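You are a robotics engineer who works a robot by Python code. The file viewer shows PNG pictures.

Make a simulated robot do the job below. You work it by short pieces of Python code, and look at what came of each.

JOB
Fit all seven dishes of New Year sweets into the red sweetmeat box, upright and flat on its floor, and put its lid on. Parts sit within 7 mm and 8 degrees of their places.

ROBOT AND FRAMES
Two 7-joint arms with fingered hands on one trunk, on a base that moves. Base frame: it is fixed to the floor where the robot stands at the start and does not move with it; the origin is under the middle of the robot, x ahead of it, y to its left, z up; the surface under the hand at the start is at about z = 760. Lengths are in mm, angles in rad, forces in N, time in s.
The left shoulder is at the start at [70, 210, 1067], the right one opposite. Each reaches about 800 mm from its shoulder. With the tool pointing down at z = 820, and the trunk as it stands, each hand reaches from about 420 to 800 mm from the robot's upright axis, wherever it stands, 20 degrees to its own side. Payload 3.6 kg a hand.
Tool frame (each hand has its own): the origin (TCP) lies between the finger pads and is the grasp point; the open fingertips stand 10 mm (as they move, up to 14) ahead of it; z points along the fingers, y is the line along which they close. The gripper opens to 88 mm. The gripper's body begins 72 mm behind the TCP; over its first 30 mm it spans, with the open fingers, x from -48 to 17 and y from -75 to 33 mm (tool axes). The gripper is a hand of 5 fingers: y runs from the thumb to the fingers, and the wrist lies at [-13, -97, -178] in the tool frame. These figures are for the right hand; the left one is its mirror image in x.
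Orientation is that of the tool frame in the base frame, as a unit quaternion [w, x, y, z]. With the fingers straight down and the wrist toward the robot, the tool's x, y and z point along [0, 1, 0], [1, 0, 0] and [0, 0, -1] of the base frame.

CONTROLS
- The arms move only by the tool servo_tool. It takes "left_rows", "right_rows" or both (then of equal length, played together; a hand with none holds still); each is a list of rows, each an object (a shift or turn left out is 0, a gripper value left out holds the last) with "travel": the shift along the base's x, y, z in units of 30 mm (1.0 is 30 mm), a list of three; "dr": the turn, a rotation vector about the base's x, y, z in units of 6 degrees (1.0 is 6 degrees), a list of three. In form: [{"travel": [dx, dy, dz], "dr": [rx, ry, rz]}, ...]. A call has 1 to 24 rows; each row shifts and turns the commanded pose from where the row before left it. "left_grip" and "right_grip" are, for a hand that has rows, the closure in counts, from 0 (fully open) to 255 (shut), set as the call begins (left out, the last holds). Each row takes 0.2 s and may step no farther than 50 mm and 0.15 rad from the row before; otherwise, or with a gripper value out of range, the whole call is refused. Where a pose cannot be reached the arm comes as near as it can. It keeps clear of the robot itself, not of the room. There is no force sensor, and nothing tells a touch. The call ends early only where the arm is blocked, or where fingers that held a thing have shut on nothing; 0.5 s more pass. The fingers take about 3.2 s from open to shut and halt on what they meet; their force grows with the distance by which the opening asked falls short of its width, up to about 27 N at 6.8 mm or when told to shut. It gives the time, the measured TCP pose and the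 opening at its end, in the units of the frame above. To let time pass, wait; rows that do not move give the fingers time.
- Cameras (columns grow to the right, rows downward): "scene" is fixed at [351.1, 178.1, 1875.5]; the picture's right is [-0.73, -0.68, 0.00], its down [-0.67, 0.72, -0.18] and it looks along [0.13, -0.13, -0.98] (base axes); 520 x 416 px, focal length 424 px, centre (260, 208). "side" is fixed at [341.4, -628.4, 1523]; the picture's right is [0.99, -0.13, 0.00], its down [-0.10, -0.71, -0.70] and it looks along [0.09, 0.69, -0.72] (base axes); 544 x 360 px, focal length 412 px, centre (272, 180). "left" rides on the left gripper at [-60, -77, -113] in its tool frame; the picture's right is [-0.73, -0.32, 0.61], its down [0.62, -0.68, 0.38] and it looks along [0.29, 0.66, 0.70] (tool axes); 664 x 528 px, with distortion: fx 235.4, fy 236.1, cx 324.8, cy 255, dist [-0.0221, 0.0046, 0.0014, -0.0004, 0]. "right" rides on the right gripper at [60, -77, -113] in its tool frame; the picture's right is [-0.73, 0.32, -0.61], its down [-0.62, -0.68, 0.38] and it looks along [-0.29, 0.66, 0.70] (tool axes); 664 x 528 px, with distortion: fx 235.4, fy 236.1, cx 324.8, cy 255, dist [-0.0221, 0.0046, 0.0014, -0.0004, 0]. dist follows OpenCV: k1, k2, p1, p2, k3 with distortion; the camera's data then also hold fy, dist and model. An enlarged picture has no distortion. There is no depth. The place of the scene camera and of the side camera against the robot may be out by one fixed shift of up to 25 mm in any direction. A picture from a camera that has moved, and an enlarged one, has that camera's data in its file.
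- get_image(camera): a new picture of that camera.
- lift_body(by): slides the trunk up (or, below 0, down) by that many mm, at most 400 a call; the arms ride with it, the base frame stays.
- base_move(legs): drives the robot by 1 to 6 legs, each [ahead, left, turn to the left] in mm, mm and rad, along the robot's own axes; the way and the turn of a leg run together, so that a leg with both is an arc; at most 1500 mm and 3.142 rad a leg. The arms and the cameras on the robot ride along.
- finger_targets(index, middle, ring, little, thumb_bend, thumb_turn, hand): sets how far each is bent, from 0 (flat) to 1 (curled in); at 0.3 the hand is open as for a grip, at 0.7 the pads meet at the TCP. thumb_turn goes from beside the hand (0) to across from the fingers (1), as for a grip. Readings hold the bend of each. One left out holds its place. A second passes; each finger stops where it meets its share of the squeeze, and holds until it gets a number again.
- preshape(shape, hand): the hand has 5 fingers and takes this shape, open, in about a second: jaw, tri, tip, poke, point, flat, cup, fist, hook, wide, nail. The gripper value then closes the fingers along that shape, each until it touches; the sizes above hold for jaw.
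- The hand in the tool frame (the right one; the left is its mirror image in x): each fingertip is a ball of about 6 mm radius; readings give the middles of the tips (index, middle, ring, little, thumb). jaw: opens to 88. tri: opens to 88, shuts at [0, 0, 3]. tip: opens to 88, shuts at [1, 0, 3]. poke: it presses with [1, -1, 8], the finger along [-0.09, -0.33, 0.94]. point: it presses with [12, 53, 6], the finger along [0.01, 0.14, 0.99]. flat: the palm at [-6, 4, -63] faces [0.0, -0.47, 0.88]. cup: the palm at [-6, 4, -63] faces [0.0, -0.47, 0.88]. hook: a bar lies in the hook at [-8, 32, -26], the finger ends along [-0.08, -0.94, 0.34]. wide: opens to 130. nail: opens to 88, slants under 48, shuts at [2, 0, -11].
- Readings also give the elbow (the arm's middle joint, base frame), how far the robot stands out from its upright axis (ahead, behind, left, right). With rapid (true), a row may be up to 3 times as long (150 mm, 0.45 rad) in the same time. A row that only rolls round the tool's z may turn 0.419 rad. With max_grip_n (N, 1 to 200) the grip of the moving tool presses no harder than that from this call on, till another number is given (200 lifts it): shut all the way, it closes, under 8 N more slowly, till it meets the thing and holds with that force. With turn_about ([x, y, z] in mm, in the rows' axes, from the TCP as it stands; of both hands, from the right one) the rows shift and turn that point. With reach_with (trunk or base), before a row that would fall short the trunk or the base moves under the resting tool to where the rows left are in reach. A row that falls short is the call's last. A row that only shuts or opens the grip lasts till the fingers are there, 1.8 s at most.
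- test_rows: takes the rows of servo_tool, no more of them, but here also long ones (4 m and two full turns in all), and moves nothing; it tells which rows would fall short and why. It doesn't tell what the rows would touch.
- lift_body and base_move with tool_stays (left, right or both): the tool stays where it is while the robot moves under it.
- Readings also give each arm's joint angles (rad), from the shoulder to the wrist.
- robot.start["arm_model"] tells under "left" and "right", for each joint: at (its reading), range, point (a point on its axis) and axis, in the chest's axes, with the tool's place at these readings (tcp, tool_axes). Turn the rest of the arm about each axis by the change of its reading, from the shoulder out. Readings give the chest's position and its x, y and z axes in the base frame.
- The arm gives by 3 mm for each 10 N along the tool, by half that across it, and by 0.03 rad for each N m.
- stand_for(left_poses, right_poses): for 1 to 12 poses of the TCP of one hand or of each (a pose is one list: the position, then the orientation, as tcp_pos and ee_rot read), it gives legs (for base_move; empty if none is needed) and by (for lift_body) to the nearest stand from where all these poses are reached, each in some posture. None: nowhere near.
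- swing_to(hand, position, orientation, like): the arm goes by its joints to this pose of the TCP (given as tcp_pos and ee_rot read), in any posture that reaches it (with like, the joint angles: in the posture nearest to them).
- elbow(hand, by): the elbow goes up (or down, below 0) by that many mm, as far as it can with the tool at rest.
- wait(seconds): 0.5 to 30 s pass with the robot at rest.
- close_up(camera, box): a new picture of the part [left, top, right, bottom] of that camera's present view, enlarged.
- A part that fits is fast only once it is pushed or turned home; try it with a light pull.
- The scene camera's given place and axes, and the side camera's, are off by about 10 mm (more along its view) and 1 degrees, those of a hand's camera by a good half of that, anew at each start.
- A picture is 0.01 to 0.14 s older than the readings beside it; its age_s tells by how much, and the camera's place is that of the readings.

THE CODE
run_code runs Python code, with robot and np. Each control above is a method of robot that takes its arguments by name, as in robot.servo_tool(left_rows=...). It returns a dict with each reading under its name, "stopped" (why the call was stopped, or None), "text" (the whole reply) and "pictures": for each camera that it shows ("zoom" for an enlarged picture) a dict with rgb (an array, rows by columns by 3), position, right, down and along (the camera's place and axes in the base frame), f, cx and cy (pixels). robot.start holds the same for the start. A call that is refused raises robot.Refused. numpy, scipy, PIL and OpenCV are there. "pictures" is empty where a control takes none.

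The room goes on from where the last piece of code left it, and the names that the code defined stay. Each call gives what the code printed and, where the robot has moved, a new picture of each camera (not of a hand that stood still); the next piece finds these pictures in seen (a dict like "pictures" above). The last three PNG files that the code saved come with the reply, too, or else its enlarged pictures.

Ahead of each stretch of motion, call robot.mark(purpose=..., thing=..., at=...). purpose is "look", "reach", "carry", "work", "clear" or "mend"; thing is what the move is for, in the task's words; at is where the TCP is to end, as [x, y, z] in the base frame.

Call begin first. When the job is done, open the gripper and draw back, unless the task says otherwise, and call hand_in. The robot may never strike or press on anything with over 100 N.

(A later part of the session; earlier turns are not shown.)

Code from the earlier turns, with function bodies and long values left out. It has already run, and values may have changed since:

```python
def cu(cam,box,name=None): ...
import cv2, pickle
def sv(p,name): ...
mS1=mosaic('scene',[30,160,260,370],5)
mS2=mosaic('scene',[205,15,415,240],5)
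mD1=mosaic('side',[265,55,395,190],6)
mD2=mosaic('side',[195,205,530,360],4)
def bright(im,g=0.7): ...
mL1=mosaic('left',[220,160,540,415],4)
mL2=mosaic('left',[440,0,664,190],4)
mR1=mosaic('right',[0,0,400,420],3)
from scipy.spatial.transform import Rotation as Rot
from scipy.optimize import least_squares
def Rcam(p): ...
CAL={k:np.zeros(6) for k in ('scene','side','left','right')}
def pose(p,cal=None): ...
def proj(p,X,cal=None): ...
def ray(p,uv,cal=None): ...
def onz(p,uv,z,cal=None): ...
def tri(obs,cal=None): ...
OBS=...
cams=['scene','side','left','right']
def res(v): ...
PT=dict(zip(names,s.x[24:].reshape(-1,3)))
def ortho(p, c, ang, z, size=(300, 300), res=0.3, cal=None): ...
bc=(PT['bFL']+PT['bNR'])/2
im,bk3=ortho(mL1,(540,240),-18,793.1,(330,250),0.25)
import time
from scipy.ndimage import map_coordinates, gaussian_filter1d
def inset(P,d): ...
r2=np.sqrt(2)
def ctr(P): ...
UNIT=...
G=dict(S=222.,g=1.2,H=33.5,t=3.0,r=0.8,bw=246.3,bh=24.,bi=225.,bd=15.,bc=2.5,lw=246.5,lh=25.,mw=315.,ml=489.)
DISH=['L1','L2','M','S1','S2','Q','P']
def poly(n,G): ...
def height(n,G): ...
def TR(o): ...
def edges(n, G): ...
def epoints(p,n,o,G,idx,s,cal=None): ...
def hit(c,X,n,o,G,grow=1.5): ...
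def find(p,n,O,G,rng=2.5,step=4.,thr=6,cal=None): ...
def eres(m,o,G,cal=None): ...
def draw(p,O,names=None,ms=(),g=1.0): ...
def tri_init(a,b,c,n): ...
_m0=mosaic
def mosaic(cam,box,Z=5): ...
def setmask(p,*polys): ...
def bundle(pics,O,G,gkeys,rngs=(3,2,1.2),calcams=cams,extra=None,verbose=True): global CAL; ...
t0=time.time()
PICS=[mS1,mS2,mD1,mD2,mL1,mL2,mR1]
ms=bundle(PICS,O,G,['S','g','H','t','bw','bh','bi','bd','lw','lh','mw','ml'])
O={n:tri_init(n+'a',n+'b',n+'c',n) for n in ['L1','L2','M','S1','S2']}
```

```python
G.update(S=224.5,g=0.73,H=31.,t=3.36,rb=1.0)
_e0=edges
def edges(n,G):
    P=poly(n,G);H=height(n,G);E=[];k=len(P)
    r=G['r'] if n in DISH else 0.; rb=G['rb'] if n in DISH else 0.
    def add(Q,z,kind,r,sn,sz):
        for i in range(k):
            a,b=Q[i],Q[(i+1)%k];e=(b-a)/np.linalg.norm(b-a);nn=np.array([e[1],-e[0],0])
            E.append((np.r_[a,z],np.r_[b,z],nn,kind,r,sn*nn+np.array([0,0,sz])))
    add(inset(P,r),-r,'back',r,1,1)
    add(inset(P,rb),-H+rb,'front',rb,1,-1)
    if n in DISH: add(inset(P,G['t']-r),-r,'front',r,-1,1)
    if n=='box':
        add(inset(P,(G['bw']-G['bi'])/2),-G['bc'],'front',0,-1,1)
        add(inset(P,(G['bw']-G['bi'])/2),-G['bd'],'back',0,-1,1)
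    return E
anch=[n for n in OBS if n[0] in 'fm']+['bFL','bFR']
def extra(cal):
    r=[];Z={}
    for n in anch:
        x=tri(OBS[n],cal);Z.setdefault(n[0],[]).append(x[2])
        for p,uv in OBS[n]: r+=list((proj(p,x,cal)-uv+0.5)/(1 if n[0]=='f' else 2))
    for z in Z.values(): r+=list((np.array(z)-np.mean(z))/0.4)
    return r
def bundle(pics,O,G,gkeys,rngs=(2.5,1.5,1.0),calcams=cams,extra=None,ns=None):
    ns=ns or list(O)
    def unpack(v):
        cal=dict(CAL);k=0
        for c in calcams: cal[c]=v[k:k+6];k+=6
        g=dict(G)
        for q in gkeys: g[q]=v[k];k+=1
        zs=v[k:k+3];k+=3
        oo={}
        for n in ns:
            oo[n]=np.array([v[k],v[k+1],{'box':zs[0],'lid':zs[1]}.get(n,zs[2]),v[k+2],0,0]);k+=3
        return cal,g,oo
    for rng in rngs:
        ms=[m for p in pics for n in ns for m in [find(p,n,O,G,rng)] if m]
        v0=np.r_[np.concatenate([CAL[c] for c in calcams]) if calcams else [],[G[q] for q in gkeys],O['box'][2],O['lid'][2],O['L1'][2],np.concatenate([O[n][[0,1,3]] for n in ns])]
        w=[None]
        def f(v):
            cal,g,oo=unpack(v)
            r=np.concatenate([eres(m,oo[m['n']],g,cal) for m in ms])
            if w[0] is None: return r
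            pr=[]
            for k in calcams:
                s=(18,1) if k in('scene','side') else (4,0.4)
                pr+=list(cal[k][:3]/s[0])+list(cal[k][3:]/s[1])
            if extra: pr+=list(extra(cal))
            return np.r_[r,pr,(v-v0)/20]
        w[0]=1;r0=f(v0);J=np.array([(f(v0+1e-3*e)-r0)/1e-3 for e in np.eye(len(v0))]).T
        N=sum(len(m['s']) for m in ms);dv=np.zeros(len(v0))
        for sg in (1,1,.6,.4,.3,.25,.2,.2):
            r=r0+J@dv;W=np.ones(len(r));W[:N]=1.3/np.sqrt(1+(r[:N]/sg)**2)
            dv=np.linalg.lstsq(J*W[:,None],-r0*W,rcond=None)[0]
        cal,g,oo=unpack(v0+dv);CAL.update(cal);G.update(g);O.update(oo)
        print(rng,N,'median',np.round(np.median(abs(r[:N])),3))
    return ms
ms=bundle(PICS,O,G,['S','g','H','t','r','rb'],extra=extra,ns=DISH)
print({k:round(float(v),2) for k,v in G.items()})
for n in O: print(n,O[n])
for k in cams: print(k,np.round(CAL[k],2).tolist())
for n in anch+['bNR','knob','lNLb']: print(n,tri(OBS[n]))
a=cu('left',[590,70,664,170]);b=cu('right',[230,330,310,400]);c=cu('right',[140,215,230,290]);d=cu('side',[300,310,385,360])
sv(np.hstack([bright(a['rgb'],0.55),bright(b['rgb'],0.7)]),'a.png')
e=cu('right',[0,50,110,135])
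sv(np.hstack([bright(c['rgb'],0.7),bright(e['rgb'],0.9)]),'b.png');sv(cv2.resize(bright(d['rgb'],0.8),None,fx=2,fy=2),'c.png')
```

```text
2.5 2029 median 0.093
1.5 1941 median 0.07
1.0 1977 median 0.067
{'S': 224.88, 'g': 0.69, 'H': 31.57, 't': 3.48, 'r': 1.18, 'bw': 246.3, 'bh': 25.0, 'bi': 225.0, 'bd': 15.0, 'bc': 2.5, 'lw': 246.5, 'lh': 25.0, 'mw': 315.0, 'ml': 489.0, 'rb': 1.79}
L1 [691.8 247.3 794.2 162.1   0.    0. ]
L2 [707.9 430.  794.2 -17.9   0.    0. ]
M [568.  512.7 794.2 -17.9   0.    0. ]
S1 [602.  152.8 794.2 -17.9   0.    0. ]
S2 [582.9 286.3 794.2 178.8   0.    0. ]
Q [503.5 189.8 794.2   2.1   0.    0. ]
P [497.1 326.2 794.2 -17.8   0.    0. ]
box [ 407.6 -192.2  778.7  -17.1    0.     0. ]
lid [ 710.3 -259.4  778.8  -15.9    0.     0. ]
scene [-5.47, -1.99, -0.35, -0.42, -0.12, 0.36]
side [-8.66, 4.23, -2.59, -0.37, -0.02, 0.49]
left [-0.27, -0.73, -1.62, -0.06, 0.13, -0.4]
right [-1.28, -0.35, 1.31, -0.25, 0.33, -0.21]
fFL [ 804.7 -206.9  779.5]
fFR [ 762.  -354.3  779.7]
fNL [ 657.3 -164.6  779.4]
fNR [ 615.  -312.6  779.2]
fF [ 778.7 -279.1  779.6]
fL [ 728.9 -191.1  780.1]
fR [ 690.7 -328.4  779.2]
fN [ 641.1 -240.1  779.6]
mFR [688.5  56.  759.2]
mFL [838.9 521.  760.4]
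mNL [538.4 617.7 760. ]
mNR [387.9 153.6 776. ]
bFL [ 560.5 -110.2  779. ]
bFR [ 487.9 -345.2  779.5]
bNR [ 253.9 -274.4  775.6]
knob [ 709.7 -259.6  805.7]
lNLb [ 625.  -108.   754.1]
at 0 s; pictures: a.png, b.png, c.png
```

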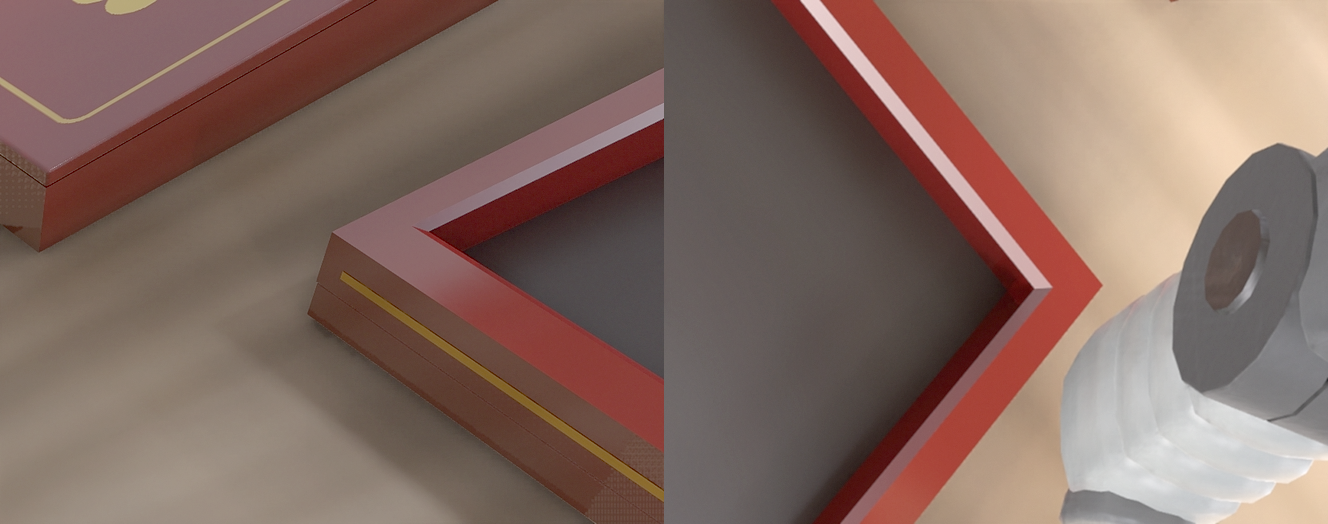

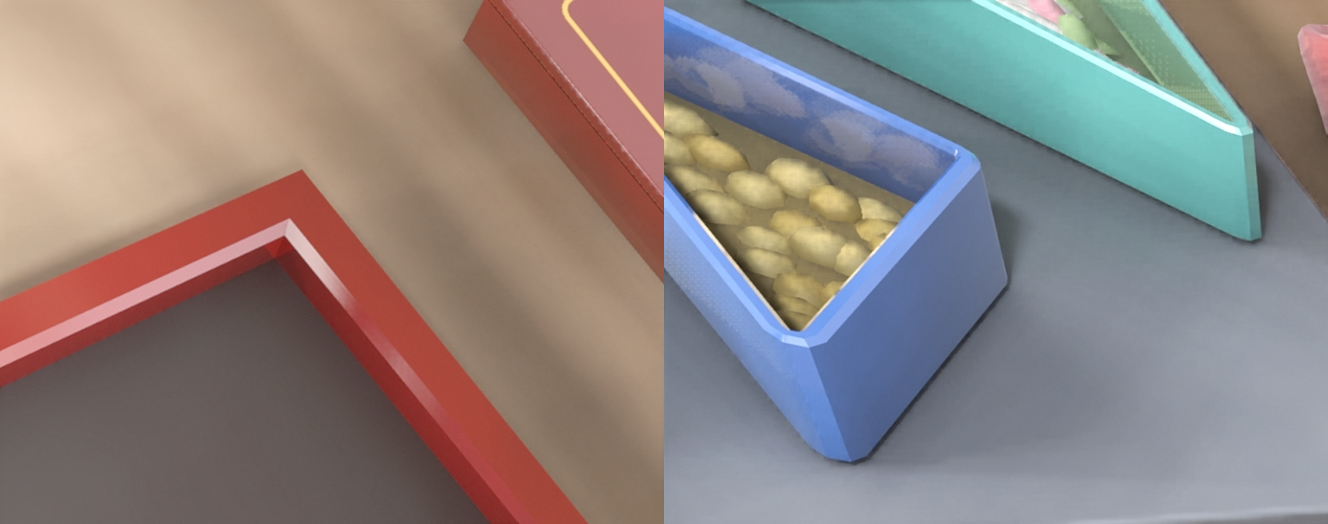

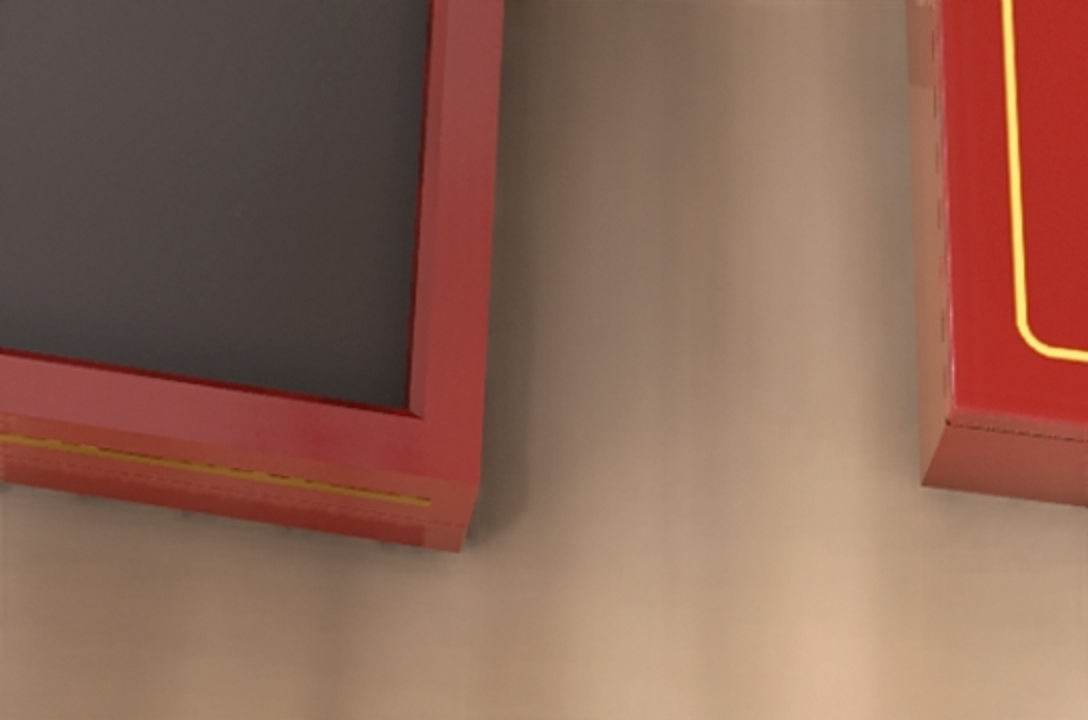

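```python
_cu=cu
def cu(cam,box,name=None):
    p=_cu(cam,[int(round(x)) for x in box],name);p['cam']=cam;return p
a['cam']='left';b['cam']='right';c['cam']='right';d['cam']='side';e['cam']='right'
def tobox(X,o=None):
    t,R=TR(O['box'] if o is None else o);return (np.asarray(X)-t)@R
def onxy(p,uv,xy):
    t,dd=ray(p,uv);s=((np.array(xy[:2])-t[:2])@dd[:2])/(dd[:2]@dd[:2]);return t+s*dd
p1=tri([(a,(332,232)),(c,(302,170))]);p2=tri([(a,(413,227)),(c,(290,219))]);p3=tri([(a,(428,231)),(c,(286,238))])
print(tobox(p1),tobox(p2),tobox(p3),'floor',tobox(onxy(c,(280,260),p3)),'bottom',tobox(onxy(a,(307,315),p1)))
q1=tri([(b,(438,285)),(d,(239.5,242))]);q2=tri([(b,(388,289)),(d,(212,208.5))]);q3=tri([(b,(368,288)),(d,(204.5,205))])
print(tobox(q1),tobox(q2),tobox(q3),'floor',tobox(onxy(b,(342,286),q3)),'bottom',tobox(onxy(d,(230,276),q1)))
S0=dict(robot.start['pictures']['scene'],cam='scene');D0=dict(robot.start['pictures']['side'],cam='side')
uT=np.array([np.cos(np.radians(-17.9)),np.sin(np.radians(-17.9)),0]);vT=np.array([-uT[1],uT[0],0])
for nm,p,uv in [('front',S0,(77,389)),('front',S0,(415,193)),('back',S0,(0,173)),('back',S0,(300,16)),('back',D0,(449,76)),('frontleft',D0,(273,62))]:
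    X=onz(p,uv,754);print(nm,X,X@uT,X@vT)
# shelf front edge: intersect two planes
def plane(p,u1,u2):
    t,d1=ray(p,u1);_,d2=ray(p,u2);n=np.cross(d1,d2);return n,n@t
for (s1,s2,d1,d2) in [((0,148),(265,0),(463,42),(544,283))]:
    n1,c1=plane(S0,s1,s2);n2,c2=plane(D0,d1,d2)
    X=np.linalg.solve(np.array([n1,n2,vT]),[c1,c2,200]);print('shelf',X,X@uT)
k1=cu('side',[410,255,470,300]);k2=cu('right',[270,210,330,260]);k3=cu('left',[560,0,650,60])
sv(k1,'a.png');sv(np.hstack([k2['rgb'],bright(k3['rgb'])]),'b.png')
sv(mosaic('side',[0,0,544,360],2),'c.png')
```

```text
[122.3 123.6   1.1] [113.9 115.3   0.9] [112.3 113.   -1.4] floor [112.6 112.5 -13. ] bottom [122.1 123.4 -23.6]
[ 121.9 -122.9    0.9] [ 113.5 -114.7    1.5] [ 111.7 -112.5   -1.9] floor [ 112.3 -111.9  -13.5] bottom [ 121.7 -122.8  -23.5]
front [518.9 683.5 754. ] 283.73436808412845 809.9049954178917
front [ 216.5 -279.6  754. ] 291.9793986434241 -199.55215671249428
back [1083.7  447.2  754. ] 893.7713869430767 758.5854312190809
back [ 798.1 -462.7  754. ] 901.6632400181373 -195.0451269214281
back [1094.   495.6  754. ] 888.6695348516294 807.8521091111709
frontleft [515.7 675.4 754. ] 283.11009376989057 801.2192994520303
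shelf [938.9 -93.1 852. ] 922.1129636665866
at 0 s; pictures: a.png, b.png, c.png
```

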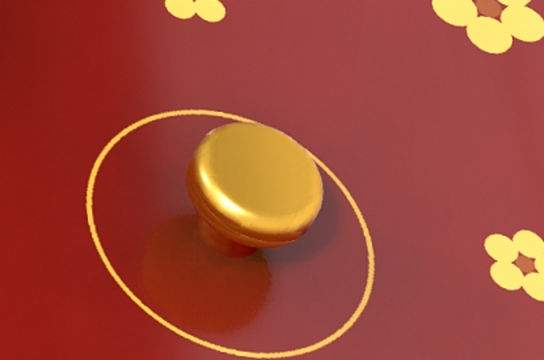

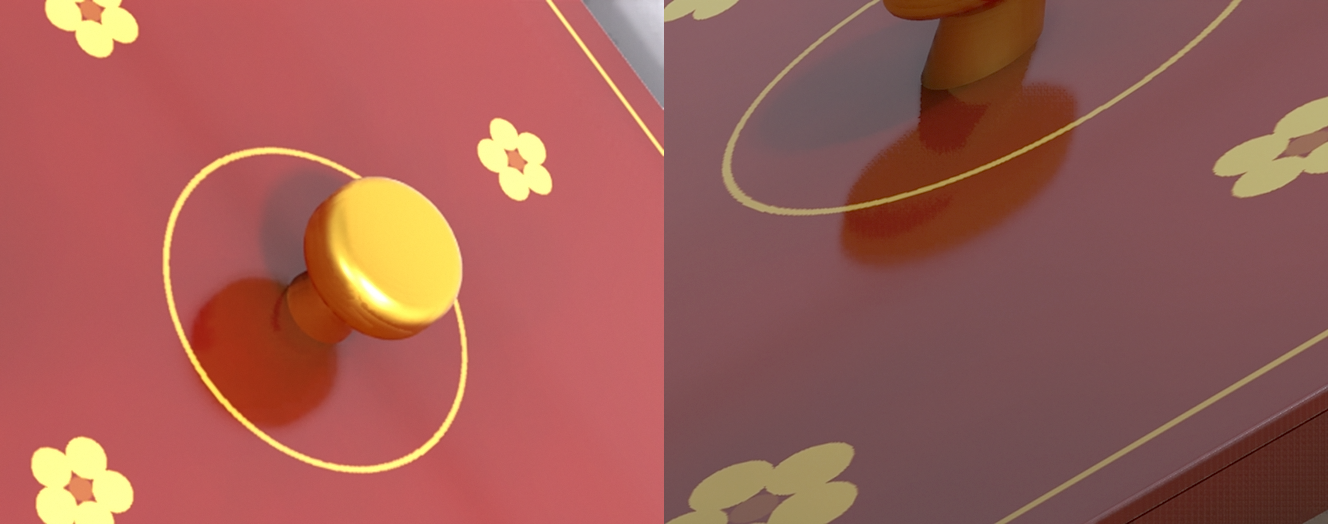

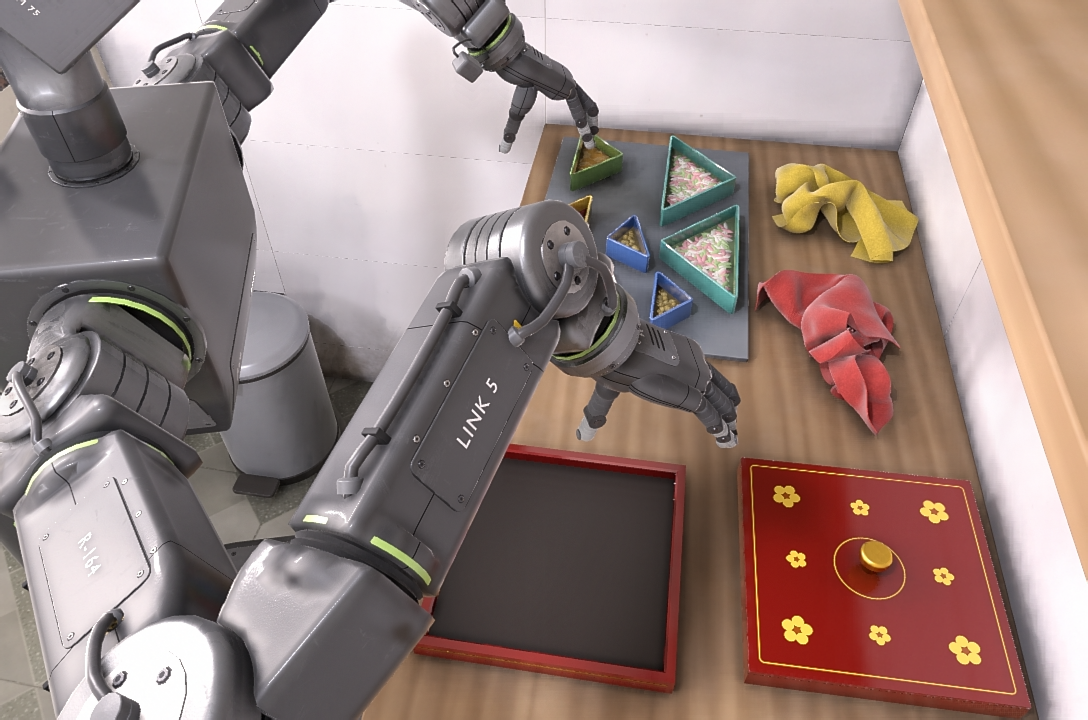

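```python
G.update(bw=246.3,bi=225.0,bh=24.5,bd=14.3,bc=2.7)
O['box']=np.array([406.9,-191.7,779.7,-17.15,0,0]);O['lid']=np.array([709.8,-259.6,779.5,-15.9,0,0])
R0=dict(robot.start['pictures']['right'],cam='right')
for uv in [(545,-3),(672,217)]:
    t,dd=ray(R0,uv);print('cab',t+dd*(900-t@uT)/(dd@uT))
for uv in [(463,406),(450,532)]:
    X=onz(R0,uv,755);print('right end',X,X@uT,X@vT)
AM=robot.start['arm_model'];CH=np.array(robot.start['chest position']);CA=np.array(robot.start['chest axes']).T
def fk(h,q,ch=None):
    m=AM[h];R=np.eye(3);t=np.zeros(3);pts=[]
    for i in range(7):
        p=np.array(m['point'][i]);pts.append(R@p+t)
        Ri=Rot.from_rotvec(np.array(m['axis'][i])*(q[i]-m['at'][i])).as_matrix()
        t=R@(p-Ri@p)+t;R=R@Ri
    ch=CH if ch is None else ch
    return CA@(R@np.array(m['tcp'])+t)+ch,CA@R@np.array(m['tool_axes']).T,np.array(pts)@CA.T+ch
RD=np.array([[0,1,0],[1,0,0],[0,0,-1.]]).T
def Ry(yaw): return Rot.from_euler('z',yaw,degrees=True).as_matrix()@RD
def ik(h,p,R,q0=None,ch=None):
    m=AM[h];rg=np.array(m['range']);q0=np.clip(np.array(m['at'] if q0 is None else q0),rg[:,0]+.01,rg[:,1]-.01)
    def f(q):
        t,Rq,_=fk(h,q,ch);mg=np.minimum(q-rg[:,0],rg[:,1]-q)
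        return np.r_[t-p,200*Rot.from_matrix(Rq@R.T).as_rotvec(),0.3*(q-q0),3*np.maximum(0,0.35-mg)]
    s=least_squares(f,q0,bounds=(rg[:,0],rg[:,1]),max_nfev=60)
    return s.x,np.linalg.norm(s.fun[:6]),np.minimum(s.x-rg[:,0],rg[:,1]-s.x).min()
def wrap(a): return (a+180)%360-180
def rz(a): a=np.radians(a);return np.array([[np.cos(a),-np.sin(a)],[np.sin(a),np.cos(a)]])
def gpoint(n,i):
    P=inset(poly(n,G),G['t']/2);A,B=P[i],P[(i+1)%len(P)];e=(B-A)/np.linalg.norm(B-A)
    return A+e*(-A@e),np.degrees(np.arctan2(-e[0],e[1]))
for n in DISH:
    for i in range(len(poly(n,G))):
        if n=='P' and i in(1,3): continue
        if n[0]=='L' and i: continue
        g,a_=gpoint(n,i)
        for fo in (0,180):
            yaw=wrap(O[n][3]+a_+fo)
            if -125<yaw<80:
                p=np.r_[O[n][:2]+rz(O[n][3])@g,788];q,er,mg=ik('left',p,Ry(yaw));q2,er2,mg2=ik('left',p+[0,0,55],Ry(yaw))
                print(n,i,'fingers out' if fo==0 else 'fingers in',p,round(yaw),round(er,1),round(mg,2),'| up',round(er2,1),round(mg2,2))
print()
for pos in [(110,0),(110,55),(0,110),(0,-110),(55,-110),(-75,-110),(-110,55),(-110,0),(-110,-75),(0,0)]:
    p=np.r_[O['box'][:2]+rz(O['box'][3])@pos,840]
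    print(pos,p,[(y,round(er,1),round(mg,2)) for y in (28,-17,-62,-107,-152,-197) for q,er,mg in [ik('left',p,Ry(y))] for er,mg in [(float(er),float(mg))]])
sv(mosaic('scene',[0,0,520,416],2),'a.png')
```

```text
cab [ 863.7 -254.  1214.3]
cab [ 766.4 -555.5 1215.6]
right end [ 657.3 -913.2  755. ] 906.1529821102463 -666.9396269304063
right end [ 400.7 -837.3  755. ] 638.6249913972474 -673.609156631084
L1 0 fingers out [725.1 236.5 788. ] -18 0.0 0.64 | up 0.0 0.55
L2 0 fingers in [674.5 440.8 788. ] -18 0.0 0.51 | up 0.0 0.44
M 0 fingers in [545.1 520.1 788. ] -18 0.0 0.65 | up 0.0 0.54
M 1 fingers out [584.  481.5 788. ] -63 6.9 0.0 | up 3.9 0.0
M 2 fingers out [599.2 528.6 788. ] 27 0.0 0.68 | up 0.0 0.55
S1 0 fingers in [586.5 157.8 788. ] -18 0.0 0.61 | up 0.0 0.52
S1 1 fingers out [613.  131.4 788. ] -63 0.0 0.53 | up 0.0 0.43
S1 2 fingers out [623.5 163.7 788. ] 27 0.0 0.33 | up 0.0 0.32
S2 0 fingers out [599.2 285.9 788. ] -1 0.0 0.61 | up 0.0 0.51
S2 1 fingers in [566.2 303.7 788. ] -46 0.0 0.61 | up 0.0 0.51
S2 2 fingers in [565.5 269.6 788. ] 44 0.0 0.21 | up 0.0 0.18
Q 0 fingers in [466.2 188.5 788. ] 2 0.0 0.28 | up 0.0 0.23
Q 1 fingers out [504.9 152.6 788. ] -88 0.0 0.38 | up 0.0 0.34
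Q 2 fingers out [540.8 191.2 788. ] 2 0.0 0.35 | up 0.0 0.34
Q 3 fingers in [502.1 227.1 788. ] -88 0.0 0.34 | up 0.0 0.32
P 0 fingers in [472.7 334.1 788. ] -18 0.0 0.5 | up 0.0 0.45
P 2 fingers out [521.6 318.4 788. ] -18 0.0 0.65 | up 0.0 0.61

(110, 0) [ 512.  -224.1  840. ] [(28, 34.7, 0.0), (-17, 0.0, 0.11), (-62, 0.0, 0.26), (-107, 0.1, 0.01), (-152, 52.1, 0.0), (-197, 161.2, 0.0)]
(110, 55) [ 528.2 -171.6  840. ] [(28, 6.4, 0.0), (-17, 0.0, 0.27), (-62, 0.0, 0.42), (-107, 0.0, 0.22), (-152, 40.9, 0.0), (-197, 142.7, 0.0)]
(0, 110) [439.3 -86.6 840. ] [(28, 0.0, 0.11), (-17, 0.0, 0.33), (-62, 0.0, 0.56), (-107, 0.0, 0.35), (-152, 0.0, 0.1), (-197, 125.0, 0.0)]
(0, -110) [ 374.5 -296.8  840. ] [(28, 82.8, 0.0), (-17, 23.4, 0.0), (-62, 0.0, 0.08), (-107, 0.0, 0.05), (-152, 40.6, 0.0), (-197, 198.8, 0.0)]
(55, -110) [ 427. -313.  840.] [(28, 87.5, 0.0), (-17, 31.3, 0.0), (-62, 0.0, 0.01), (-107, 16.7, 0.0), (-152, 66.3, 0.0), (-197, 200.9, 0.0)]
(-75, -110) [ 302.8 -274.7  840. ] [(28, 83.2, 0.0), (-17, 27.1, 0.0), (-62, 0.0, 0.11), (-107, 0.0, 0.15), (-152, 11.8, 0.0), (-197, 203.8, 0.0)]
(-110, 55) [ 318.  -106.7  840. ] [(28, 0.0, 0.0), (-17, 0.0, 0.21), (-62, 0.0, 0.28), (-107, 0.0, 0.49), (-152, 0.0, 0.31), (-197, 160.4, 0.0)]
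(-110, 0) [ 301.8 -159.3  840. ] [(28, 25.2, 0.0), (-17, 0.0, 0.07), (-62, 0.0, 0.35), (-107, 0.0, 0.51), (-152, 0.0, 0.31), (-197, 175.9, 0.0)]
(-110, -75) [ 279.7 -230.9  840. ] [(28, 65.8, 0.0), (-17, 13.4, 0.0), (-62, 0.0, 0.2), (-107, 0.0, 0.29), (-152, 0.0, 0.1), (-197, 197.7, 0.0)]
(0, 0) [ 406.9 -191.7  840. ] [(28, 21.3, 0.0), (-17, 0.0, 0.16), (-62, 0.0, 0.42), (-107, 0.0, 0.35), (-152, 0.0, 0.06), (-197, 158.0, 0.0)]
at 0 s; pictures: a.png
```

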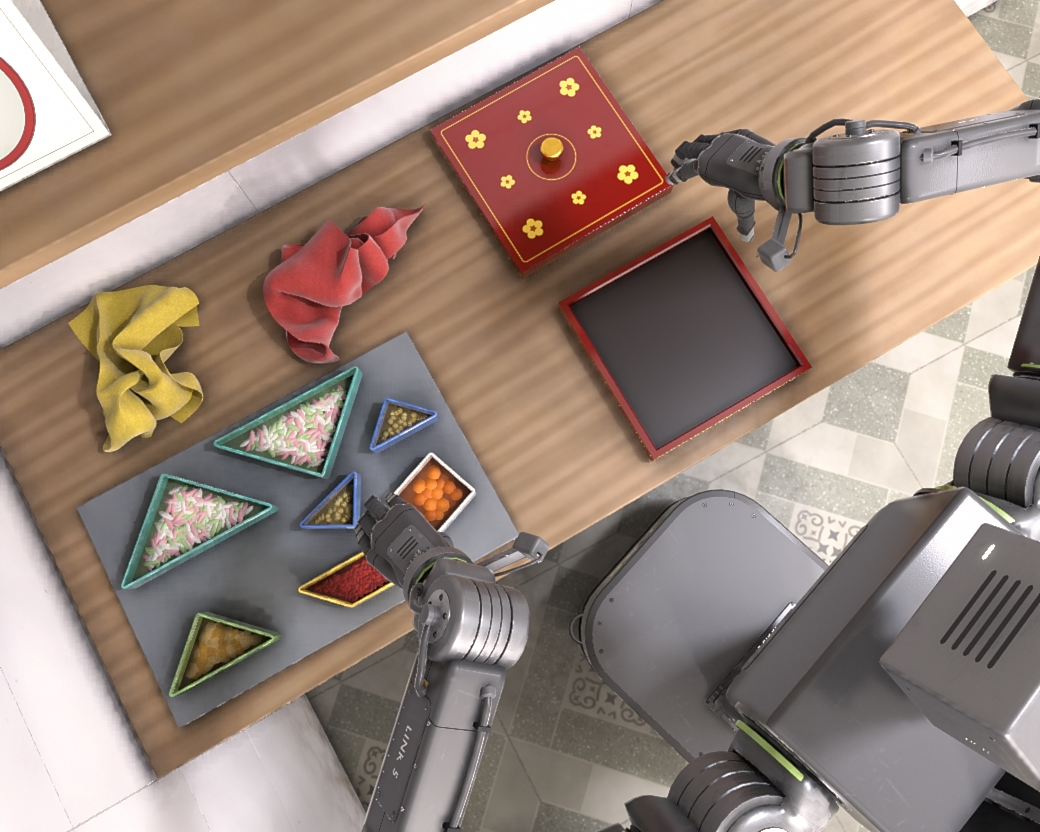

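```python
t,dd=ray(S0,(286,314));X=t+dd*(-t[1]/dd[1]);print('base front',X)
for uv in [(291,315),(296,297),(335,253),(352,245),(375,250),(410,278),(297,335),(352,380)]:
    Y=onz(S0,uv,X[2]);print(Y,round(Y@uT))
def bp(pos,z): return np.r_[O['box'][:2]+rz(O['box'][3])@pos,z]
LP=[('L1',[725,236,788],-18),('L2',[674,441,788],-18),('M',[599,529,788],27),('S1',[586,158,840],-18),('S2',[599,286,840],-1),('Q',[466,188,840],2),('P',[522,318,840],-18),
    ('l1',bp((110,0),840),-17),('l2',bp((0,110),840),-107),('s2',bp((0,-54),840),-107),('q',bp((-83,27),840),-62),('p',bp((28,-110),840),-107),('m',bp((-75,-110),840),-107),('s1',bp((-110,56),840),-17)]
RP=[('k',[710,-260,795],0),('kb',[407,-192,845],15)]
def ev(x,y,hd,dz):
    out=[]
    for h,L in(('left',LP),('right',RP)):
        for n,p,yaw in L:
            pp=np.r_[rz(-hd)@(np.array(p[:2])-[x,y]),p[2]-dz]
            q,er,mg=ik(h,pp,Ry(yaw-hd));rg=np.array(AM[h]['range'])
            out.append('%s:%s'%(n,('%.2f(j%d)'%(mg,1+np.minimum(q-rg[:,0],rg[:,1]-q).argmin()) if er<0.5 else 'X%d'%er)))
    print((x,y,hd,dz),' '.join(out))
for st in [(0,0,0,0),(0,0,0,60),(0,0,0,120),(0,0,-10,0),(0,0,-10,50),(0,0,-18,0),(0,0,-18,50),(-25,-80,0,0),(-25,-80,0,50),(0,-60,-6,40),(0,-60,0,40)]: ev(*st)
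def quat(R): q=Rot.from_matrix(R).as_quat();return [q[3],q[0],q[1],q[2]]
def Rq(q): return Rot.from_quat([q[1],q[2],q[3],q[0]]).as_matrix()
def row(p0,R0_,p1,R1): return dict(travel=((np.array(p1)-p0)/30).tolist(),dr=(np.degrees(Rot.from_matrix(R1@R0_.T).as_rotvec())/6).tolist())
p0=np.array(robot.start['left_tcp_pos']);Rl=Rq(robot.start['left_ee_rot'])
for n,p,yaw in LP:
    r=robot.test_rows(left_rows=[row(p0,Rl,p,Ry(yaw))]);print(n,r['text'][:400])
print(robot.stand_for(left_poses=[list(map(float,p))+quat(Ry(y)) for n,p,y in LP[:3]+LP[5:]])['text'])
```

```text
base front [ 1768.3     0.  18043.3]
[ 1928.3    99.3 18043.3] 1804
[ 1627.3   710.7 18043.3] 1330
[ 1618.4  2935.  18043.3] 638
[ 1893.7  3604.6 18043.3] 694
[ 2658.8  4054.3 18043.3] 1284
[ 4300.1  4143.3 18043.3] 2818
[ 2569.   -280.9 18043.3] 2531
[ 5070.4   -95.6 18043.3] 4854
(0, 0, 0, 0) L1:0.64(j6) L2:0.51(j6) M:0.68(j6) S1:0.52(j6) S2:0.52(j6) Q:0.23(j4) P:0.62(j4) l1:0.11(j2) l2:0.35(j6) s2:0.23(j2) q:0.38(j6) p:X4 m:0.15(j2) s1:0.22(j2) k:0.66(j6) kb:0.04(j4)
(0, 0, 0, 60) L1:0.49(j4) L2:X2 M:0.71(j3) S1:0.62(j6) S2:0.63(j6) Q:0.29(j4) P:0.64(j3) l1:0.10(j2) l2:0.41(j6) s2:0.22(j2) q:0.41(j6) p:X7 m:0.15(j2) s1:0.16(j2) k:0.77(j6) kb:0.10(j4)
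(0, 0, 0, 120) L1:X8 L2:X17 M:0.74(j3) S1:0.71(j3) S2:0.70(j3) Q:0.33(j6) P:0.58(j3) l1:0.08(j2) l2:0.48(j6) s2:0.19(j2) q:0.46(j6) p:X14 m:0.15(j2) s1:0.14(j6) k:0.59(j4) kb:0.21(j4)
(0, 0, -10, 0) L1:0.70(j6) L2:0.60(j6) M:0.62(j3) S1:0.51(j6) S2:0.50(j6) Q:0.10(j4) P:0.50(j4) l1:0.31(j2) l2:0.37(j6) s2:0.43(j6) q:0.29(j4) p:0.25(j2) m:0.36(j2) s1:0.19(j4) k:0.53(j4) kb:0.17(j4)
(0, 0, -10, 50) L1:0.79(j6) L2:0.65(j6) M:0.59(j3) S1:0.60(j6) S2:0.61(j6) Q:0.15(j4) P:0.55(j4) l1:0.31(j2) l2:0.45(j6) s2:0.47(j2) q:0.33(j4) p:0.24(j2) m:0.35(j2) s1:0.23(j2) k:0.25(j4) kb:0.22(j4)
(0, 0, -18, 0) L1:0.75(j6) L2:0.69(j6) M:0.56(j3) S1:0.49(j6) S2:0.48(j6) Q:0.01(j4) P:0.44(j4) l1:0.34(j6) l2:0.44(j6) s2:0.48(j6) q:0.18(j4) p:0.44(j6) m:0.53(j2) s1:0.10(j4) k:X15 kb:0.29(j4)
(0, 0, -18, 50) L1:0.84(j3) L2:0.74(j5) M:0.48(j3) S1:0.54(j4) S2:0.60(j3) Q:0.06(j4) P:0.49(j4) l1:0.34(j6) l2:0.53(j6) s2:0.56(j6) q:0.23(j4) p:0.45(j2) m:0.52(j2) s1:0.15(j4) k:X23 kb:0.33(j4)
(-25, -80, 0, 0) L1:X12 L2:X38 M:0.37(j4) S1:0.61(j6) S2:0.61(j6) Q:0.35(j6) P:0.65(j6) l1:0.34(j6) l2:0.34(j6) s2:0.35(j6) q:0.29(j4) p:0.26(j2) m:0.42(j2) s1:0.12(j4) k:0.63(j6) kb:0.15(j4)
(-25, -80, 0, 50) L1:X21 L2:X46 M:X5 S1:0.71(j6) S2:0.72(j6) Q:0.40(j4) P:0.76(j3) l1:0.35(j6) l2:0.34(j6) s2:0.40(j6) q:0.33(j4) p:0.25(j2) m:0.42(j2) s1:0.17(j4) k:0.60(j4) kb:0.20(j4)
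(0, -60, -6, 40) L1:0.70(j6) L2:X11 M:0.78(j3) S1:0.66(j6) S2:0.67(j3) Q:0.21(j4) P:0.62(j3) l1:0.34(j6) l2:0.39(j6) s2:0.48(j6) q:0.21(j4) p:0.36(j2) m:0.46(j2) s1:0.09(j4) k:0.63(j2) kb:0.17(j4)
(0, -60, 0, 40) L1:0.37(j4) L2:X21 M:0.75(j4) S1:0.66(j6) S2:0.67(j6) Q:0.28(j4) P:0.69(j3) l1:0.29(j2) l2:0.36(j6) s2:0.43(j6) q:0.29(j4) p:0.21(j2) m:0.35(j2) s1:0.16(j4) k:0.69(j6) kb:0.08(j4)
L1 every row is in reach
left fingertips at the last pose, as now bent (base frame): [[770.0, 216.0, 788.0], [775.0, 229.0, 787.0], [780.0, 242.0, 790.0], [782.0, 255.0, 806.0], [677.0, 251.0, 789.0]]
L2 every row is in reach
left fingertips at the last pose, as now bent (base frame): [[719.0, 421.0, 788.0], [724.0, 434.0, 787.0], [729.0, 447.0, 790.0], [731.0, 460.0, 806.0], [626.0, 456.0, 789.0]]
M every row is in reach
left fingertips at the last pose, as now bent (base frame): [[645.0, 546.0, 788.0], [639.0, 559.0, 787.0], [633.0, 572.0, 790.0], [625.0, 582.0, 806.0], [554.0, 506.0, 789.0]]
S1 every row is in reach
left fingertips at the last pose, as now bent (base frame): [[631.0, 138.0, 840.0], [636.0, 151.0, 839.0], [641.0, 164.0, 842.0], [643.0, 177.0, 858.0], [538.0, 173.0, 841.0]]
S2 every row is in reach
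left fingertips at the last pose, as now bent (base frame): [[648.0, 280.0, 840.0], [649.0, 294.0, 839.0], [649.0, 308.0, 842.0], [648.0, 321.0, 858.0], [549.0, 286.0, 841.0]]
Q every row is in reach
left fingertips at the last pose, as now bent (base frame): [[515.0, 184.0, 840.0], [516.0, 198.0, 839.0], [515.0, 212.0, 842.0], [513.0, 225.0, 858.0], [416.0, 186.0, 841.0]]
P every row is in reach
left fingertips at the last pose, as now bent (base frame): [[567.0, 298.0, 840.0], [572.0, 311.0, 839.0], [577.0, 324.0, 842.0], [579.0, 337.0, 858.0], [474.0, 333.0, 841.0]]
l1 every row is in reach
left fingertips at the last pose, as now bent (base frame): [[557.0, -244.0, 840.0], [562.0, -231.0, 839.0], [567.0, -217.0, 842.0], [568.0, -204.0, 858.0], [464.0, -210.0, 841.0]]
l2 every row is in reach
left fingertips at the last pose, as now bent (base frame): [[420.0, -132.0, 840.0], [433.0, -138.0, 839.0], [447.0, -142.0, 842.0], [460.0, -143.0, 858.0], [454.0, -39.0, 841.0]]
s2 every row is in reach
left fingertips at the last pose, as now bent (base frame): [[372.0, -289.0, 840.0], [385.0, -294.0, 839.0], [398.0, -298.0, 842.0], [411.0, -300.0, 858.0], [406.0, -196.0, 841.0]]
q every row is in reach
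left fingertips at the last pose, as now bent (base frame): [[354.0, -187.0, 840.0], [367.0, -182.0, 839.0], [379.0, -175.0, 842.0], [390.0, -167.0, 858.0], [312.0, -98.0, 841.0]]
p left hand would fall short: row 1 (row 1: the arm would meet the other arm; short by 38.0 mm and 0.122 rad; no clear posture reaches the last pose from here; it does with the base 100.0 mm ahead and 0.0 to the left; it does with the tool turned by [-0.227, -0.122, 0.0] rad about the base axes; with reach_with the robot looks for a place from which the rows are in reach)
left fingertips at the last
m every row is in reach
left fingertips at the last pose, as now bent (base frame): [[284.0, -321.0, 840.0], [297.0, -326.0, 839.0], [310.0, -330.0, 842.0], [323.0, -332.0, 858.0], [317.0, -227.0, 841.0]]
s1 every row is in reach
left fingertips at the last pose, as now bent (base frame): [[364.0, -125.0, 840.0], [369.0, -112.0, 839.0], [373.0, -99.0, 842.0], [375.0, -86.0, 858.0], [270.0, -92.0, 841.0]]
legs: [[0.0, 0.0, -0.524]]
by: -200.0
at 0 s; pictures: scene, side
```

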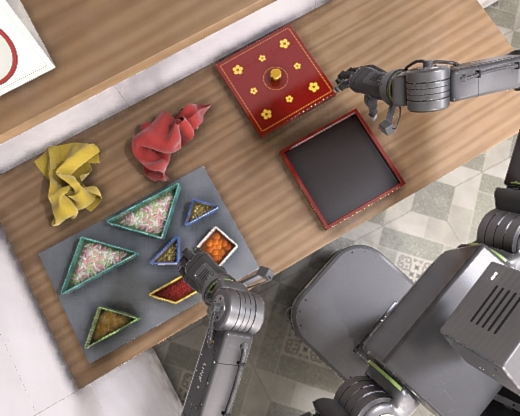

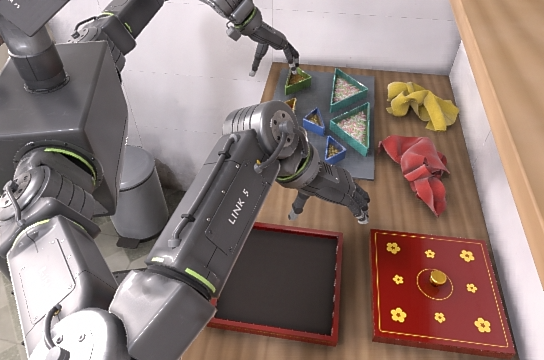

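```python
for uv in [(286,314),(296,297),(335,253),(352,245),(375,250),(410,278),(297,335),(352,380)]:
    Y=onz(S0,uv,200);print(Y,round(Y@uT),round(np.r_[rz(-9)@Y[:2],0]@uT))
hd=-9
for n,p,yaw in LP:
  for z in (788,850):
    pp=np.r_[rz(-hd)@np.array(p[:2]),z]
    r=robot.test_rows(left_rows=[row(p0,Rl,pp,Ry(yaw-hd))]);print(n,z,r['text'].split('\n')[0][:300])
pr=np.array(robot.start['right_tcp_pos']);Rr=Rq(robot.start['right_ee_rot'])
for n,p,yaw in RP+[('kb0',[407,-192,845],0),('k15',[710,-260,795],-10),('park',[230,-450,860],10),('park2',[270,-480,870],15),('park3',[300,-540,860],20),('park4',[250,-500,850],20)]:
    pp=np.r_[rz(-hd)@np.array(p[:2]),p[2]]
    r=robot.test_rows(right_rows=[row(pr,Rr,pp,Ry(yaw-hd))]);q,er,mg=ik('right',pp,Ry(yaw-hd));pts=fk('right',q)[2];pts[:,:2]=pts[:,:2]@rz(hd).T
    print(n,r['text'].split('\n')[0][:300],round(er,1),round(mg,2),pts[3],pts[5],proj(D0,np.vstack([pts[3],pts[5],p,p+Ry(yaw)@[60,-77,-113]])).ravel())
print(proj(D0,[[254,-275,780],[326,-38,780]]))
```

```text
[210.  199.2 200. ] 139 177
[224.6 125.5 200. ] 175 202
[ 225.5 -105.1  200. ] 247 239
[ 197.  -174.5  200. ] 241 222
[ 117.7 -221.2  200. ] 180 150
[ -52.5 -230.4  200. ] 21 -16
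[127.  228.3 200. ] 51 90
[-132.4  209.1  200. ] -190 -163
L1 788 every row is in reach
L1 850 every row is in reach
L2 788 every row is in reach
L2 850 every row is in reach
M 788 every row is in reach
M 850 every row is in reach
S1 788 every row is in reach
S1 850 every row is in reach
S2 788 every row is in reach
S2 850 every row is in reach
Q 788 every row is in reach
Q 850 every row is in reach
P 788 every row is in reach
P 850 every row is in reach
l1 788 every row is in reach
l1 850 every row is in reach
l2 788 every row is in reach
l2 850 every row is in reach
s2 788 every row is in reach
s2 850 every row is in reach
q 788 every row is in reach
q 850 every row is in reach
p 788 every row is in reach
p 850 every row is in reach
m 788 every row is in reach
m 850 every row is in reach
s1 788 every row is in reach
s1 850 every row is in reach
k every row is in reach 0.0 0.6 [ 327.6 -310.6 1025.2] [ 613.1 -272.5  972.8] [239.  261.8 414.3 237.9 437.  280.  401.4 225.6]
kb every row is in reach 0.0 0.16 [ 188.2 -486.5 1077.3] [ 316.6 -229.3 1022.8] [110.1 401.4 227.5 218.7 280.6 255.7 228.  208.5]
kb0 every row is in reach 0.0 0.14 [ 219.1 -453.7 1146.6] [ 310.1 -204.6 1022.8] [127.2 335.3 222.3 207.  280.6 255.7 234.3 198.5]
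k15 every row is in reach 0.0 0.61 [ 329.8 -305.8 1030.2] [ 612.3 -255.5  972.8] [240.  256.7 410.  229.6 437.  280.  405.  219.7]
park every row is in reach 0.0 0.15 [-152.9 -453.  1004.6] [ 136.7 -479.2 1037.8] [-186.1  436.6   72.   412.7  186.9  415.3  106.5  362.6]
park2 every row is in reach 0.0 0.35 [-109.7 -484.9 1017.5] [ 179.6 -517.2 1047.8] [-169.6  462.1  105.8  445.4  215.   432.8  130.3  386.5]
park3 every row is in reach 0.0 0.35 [ -68.3 -505.3 1027.3] [ 213.2 -584.9 1037.8] [-144.1  477.5  137.1  528.7  240.9  483.1  151.1  449. ]
park4 every row is in reach 0.0 0.34 [-121.3 -477.5 1013.8] [ 163.2 -544.9 1027.8] [-174.7  456.3   90.7  485.7  202.6  455.2  112.9  419.3]
[[206.6 322.2]
 [235.  219.4]]
at 0 s; pictures: scene, side
```

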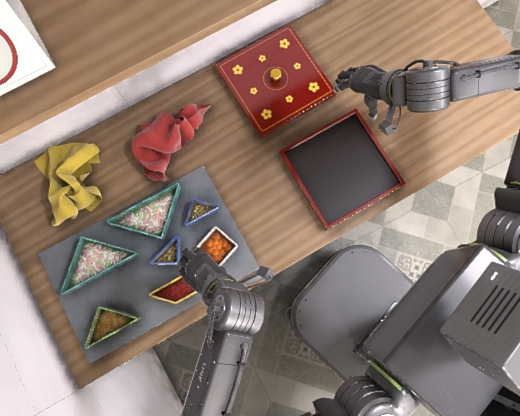

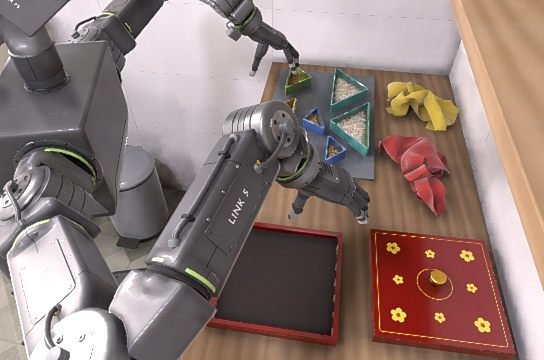

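```python
ST=robot.start
def upd(r,show=True):
    global ST
    ST=r
    if show:
        print('t',r['time'],'stopped',r['stopped'],'base',r['robot x, y, heading'],'chest',r['chest position'])
        for h in('left','right'):
            R=Rq(r[h+'_ee_rot']);e=Rot.from_matrix(R@RD.T).as_euler('ZYX',degrees=True)
            print(h,np.array(r[h+'_tcp_pos']),'ypr',np.round(e,2).tolist(),'gap',r[h+'_finger_gap'],'q',np.round(r[h+'_joint angles'],2).tolist())
    return r
def tips(h='left'): print(ST[h+'_bend'],ST[h+'_fingertips'])
def cur(h='left'): return np.array(ST[h+'_tcp_pos'],float),Rq(ST[h+'_ee_rot'])
robot.mark(purpose='reach',thing='first large triangular dish',at=[725,236,788])
r=upd(robot.base_move(legs=[[0,0,-0.157]]))
r=upd(robot.preshape(shape='tri',hand='left'));tips()
p0,Rl=cur()
print(robot.test_rows(left_rows=[row(p0,Rl,[725,236,825],Ry(-18))])['text'])
print(np.array(ST['left_fingertips'])@Ry(-18).T+[725,236,825])
```

```text
t 1.2 stopped None base [1.7, 0.5, -0.159] chest [2.9, 0.5, 1067.2]
left [482.4 147.  992. ] ypr [-8.92, 0.16, -0.01] gap 87.6 q [1.99, 1.16, -1.65, 2.28, 1.31, -1.41, 1.14]
right [ 427.5 -305.1 1022.7] ypr [-9.08, 0.07, -0.09] gap 87.8 q [2.09, 1.16, -1.68, 2.17, 1.4, -1.41, 1.03]
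t 2.1 stopped None base [1.7, 0.4, -0.159] chest [2.7, -0.1, 1067.2]
left [482.1 146.7 992.1] ypr [-8.92, 0.07, -0.09] gap 86.3 q [1.99, 1.16, -1.65, 2.28, 1.31, -1.41, 1.14]
right [ 427.5 -305.5 1022.6] ypr [-9.08, 0.07, -0.09] gap 87.8 q [2.09, 1.16, -1.68, 2.17, 1.4, -1.41, 1.03]
[0.31, 0.3, 0.92, 0.92, 0.3, 0.97] [[-7.1, 49.2, 2.5], [6.2, 49.5, 3.7], [20.7, -6.6, -41.1], [31.1, -8.0, -46.6], [-0.1, -49.7, 0.8]]
every row is in reach
left fingertips at the last pose, as now bent (base frame): [[769.0, 213.0, 823.0], [775.0, 226.0, 822.0], [726.0, 257.0, 867.0], [727.0, 267.0, 872.0], [677.0, 251.0, 824.0]]
[[769.6 214.  822.5]
 [774.  226.6 821.3]
 [725.1 257.7 866.1]
 [727.  268.  871.6]
 [677.7 251.3 824.2]]
at 2 s; pictures: scene, right, left, side
```

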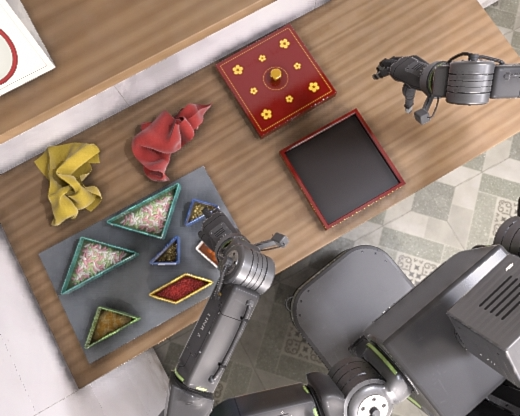

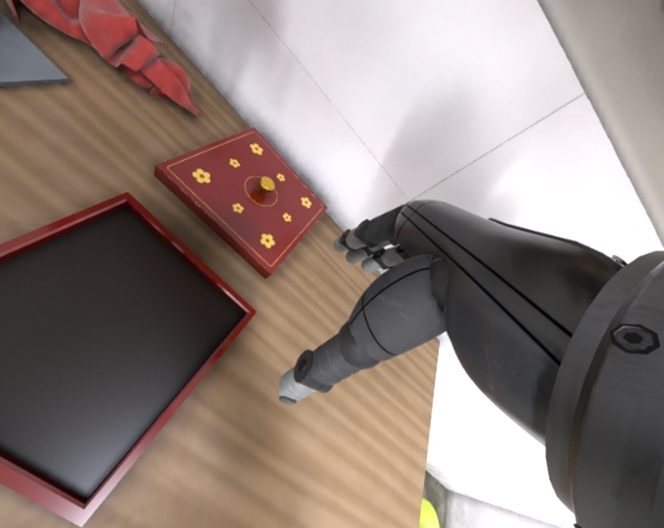

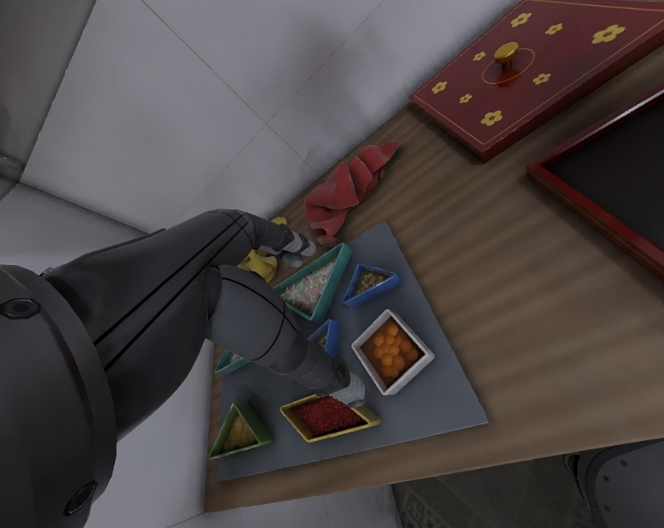

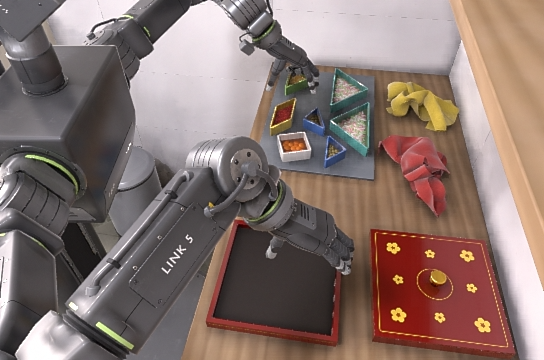

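```python
def full(cam,Z=2.5): return mosaic(cam,[0,0,664,528],Z)
t0=time.time()
hL1=full('left');hR1=full('right');mS3=mosaic('scene',[30,160,260,370],5);mD3=mosaic('side',[260,55,390,190],6);print(time.time()-t0)
CMD={'left':(np.array([482.3,146.8,992.0]),Ry(-9.0)),'right':(np.array([427.5,-305.3,1022.7]),Ry(-9.05))}
from scipy.spatial.transform import Slerp
def plan(h,wps,v=38.,w=7.0,blend=20.,n=None,vend=None):
    # wps: list of (pos,R). smooth path with rounded corners, eased timing; returns list of (pos,R)
    W=[CMD[h]]+[(np.array(p,float),R) for p,R in wps]
    L=[0]
    for (a,Ra),(b,Rb) in zip(W[:-1],W[1:]):
        L.append(L[-1]+max(np.linalg.norm(b-a),np.degrees(Rot.from_matrix(Rb@Ra.T).magnitude())*v/w,1e-3))
    L=np.array(L);P=np.array([x[0] for x in W]);sl=Slerp(L,Rot.from_matrix([x[1] for x in W]))
    if n is None: n=int(np.ceil(L[-1]/v))+(2 if L[-1]>v*0.6 else 1)
    sp=np.ones(n)
    if n>=5: sp[0]=sp[-1]=0.3;sp[1]=sp[-2]=0.7
    elif n>=3: sp[0]=sp[-1]=0.5
    s=np.cumsum(sp)/sp.sum()*L[-1];out=[]
    for x in s:
        x=min(x,L[-1]);b=min(blend,x,L[-1]-x);xs=np.clip(x+np.linspace(-b,b,9),0,L[-1])
        out.append((np.array([np.interp(xs,L,P[:,k]).mean() for k in range(3)]),sl(xs).mean().as_matrix()))
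    out[-1]=W[-1]
    return out
def torows(h,path):
    rows=[];a=CMD[h]
    for b in path: rows.append(row(a[0],a[1],b[0],b[1]));a=b
    return rows
def go(paths,grip=None,test=True,show=True,**kw):
    N=len(next(iter(paths.values())));r=None
    for i in range(0,N,24):
        args={h+'_rows':torows(h,p[i:i+24]) for h,p in paths.items()}
        if test:
            t=robot.test_rows(**args)['text']
            if not t.startswith('every row'): print('NOT MOVED',t);raise RuntimeError('unreachable')
        for h,g in (grip or {}).items(): args[h+'_grip']=int(g)
        r=robot.servo_tool(**args,**kw)
        for h,p in paths.items(): CMD[h]=p[i:i+24][-1]
        upd(r,show and (i+24>=N or r['stopped']))
        if r['stopped']:
            print(r['text'][:600]);raise RuntimeError('stopped')
    return r
def grasp_pose(n,i,fo,dz=-6.):
    g,a_=gpoint(n,i);return np.r_[O[n][:2]+rz(O[n][3])@g,O[n][2]+dz],Ry(wrap(O[n][3]+a_+fo))
gp,gR=grasp_pose('L1',0,0);print(gp)
pl=plan('left',[(gp+[-25,-10,80],gR),(gp+[0,0,32],gR)],n=11)
prr=plan('right',[([310,-490,890],Ry(12))],n=11)
robot.mark(purpose='reach',thing='first large triangular dish',at=gp.tolist())
go({'left':pl,'right':prr},grip={'left':185});tips()
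```

```text
50.55604314804077
[725.1 236.5 788.2]
t 5.7 stopped None base [1.7, 0.4, -0.159] chest [3.2, -1.0, 1064.7]
left [725.6 233.1 820.9] ypr [-18.07, 0.0, 0.0] gap 23.9 q [1.53, 0.82, -1.74, 1.08, 1.56, -0.75, 0.14]
right [ 308.1 -489.5  891.9] ypr [12.02, 0.06, 0.25] gap 87.8 q [1.98, 1.91, -1.85, 2.09, 1.63, -1.09, -0.19]
[0.58, 0.59, 0.95, 0.96, 0.59, 1.0] [[-7.3, 18.5, 3.9], [6.6, 17.6, 3.6], [21.5, -6.0, -47.7], [30.0, -6.9, -52.5], [-0.4, -19.6, 2.5]]
at 6 s; pictures: scene, right, left, side, 185_zoom.png, 186_zoom.png, 187_zoom.png
```

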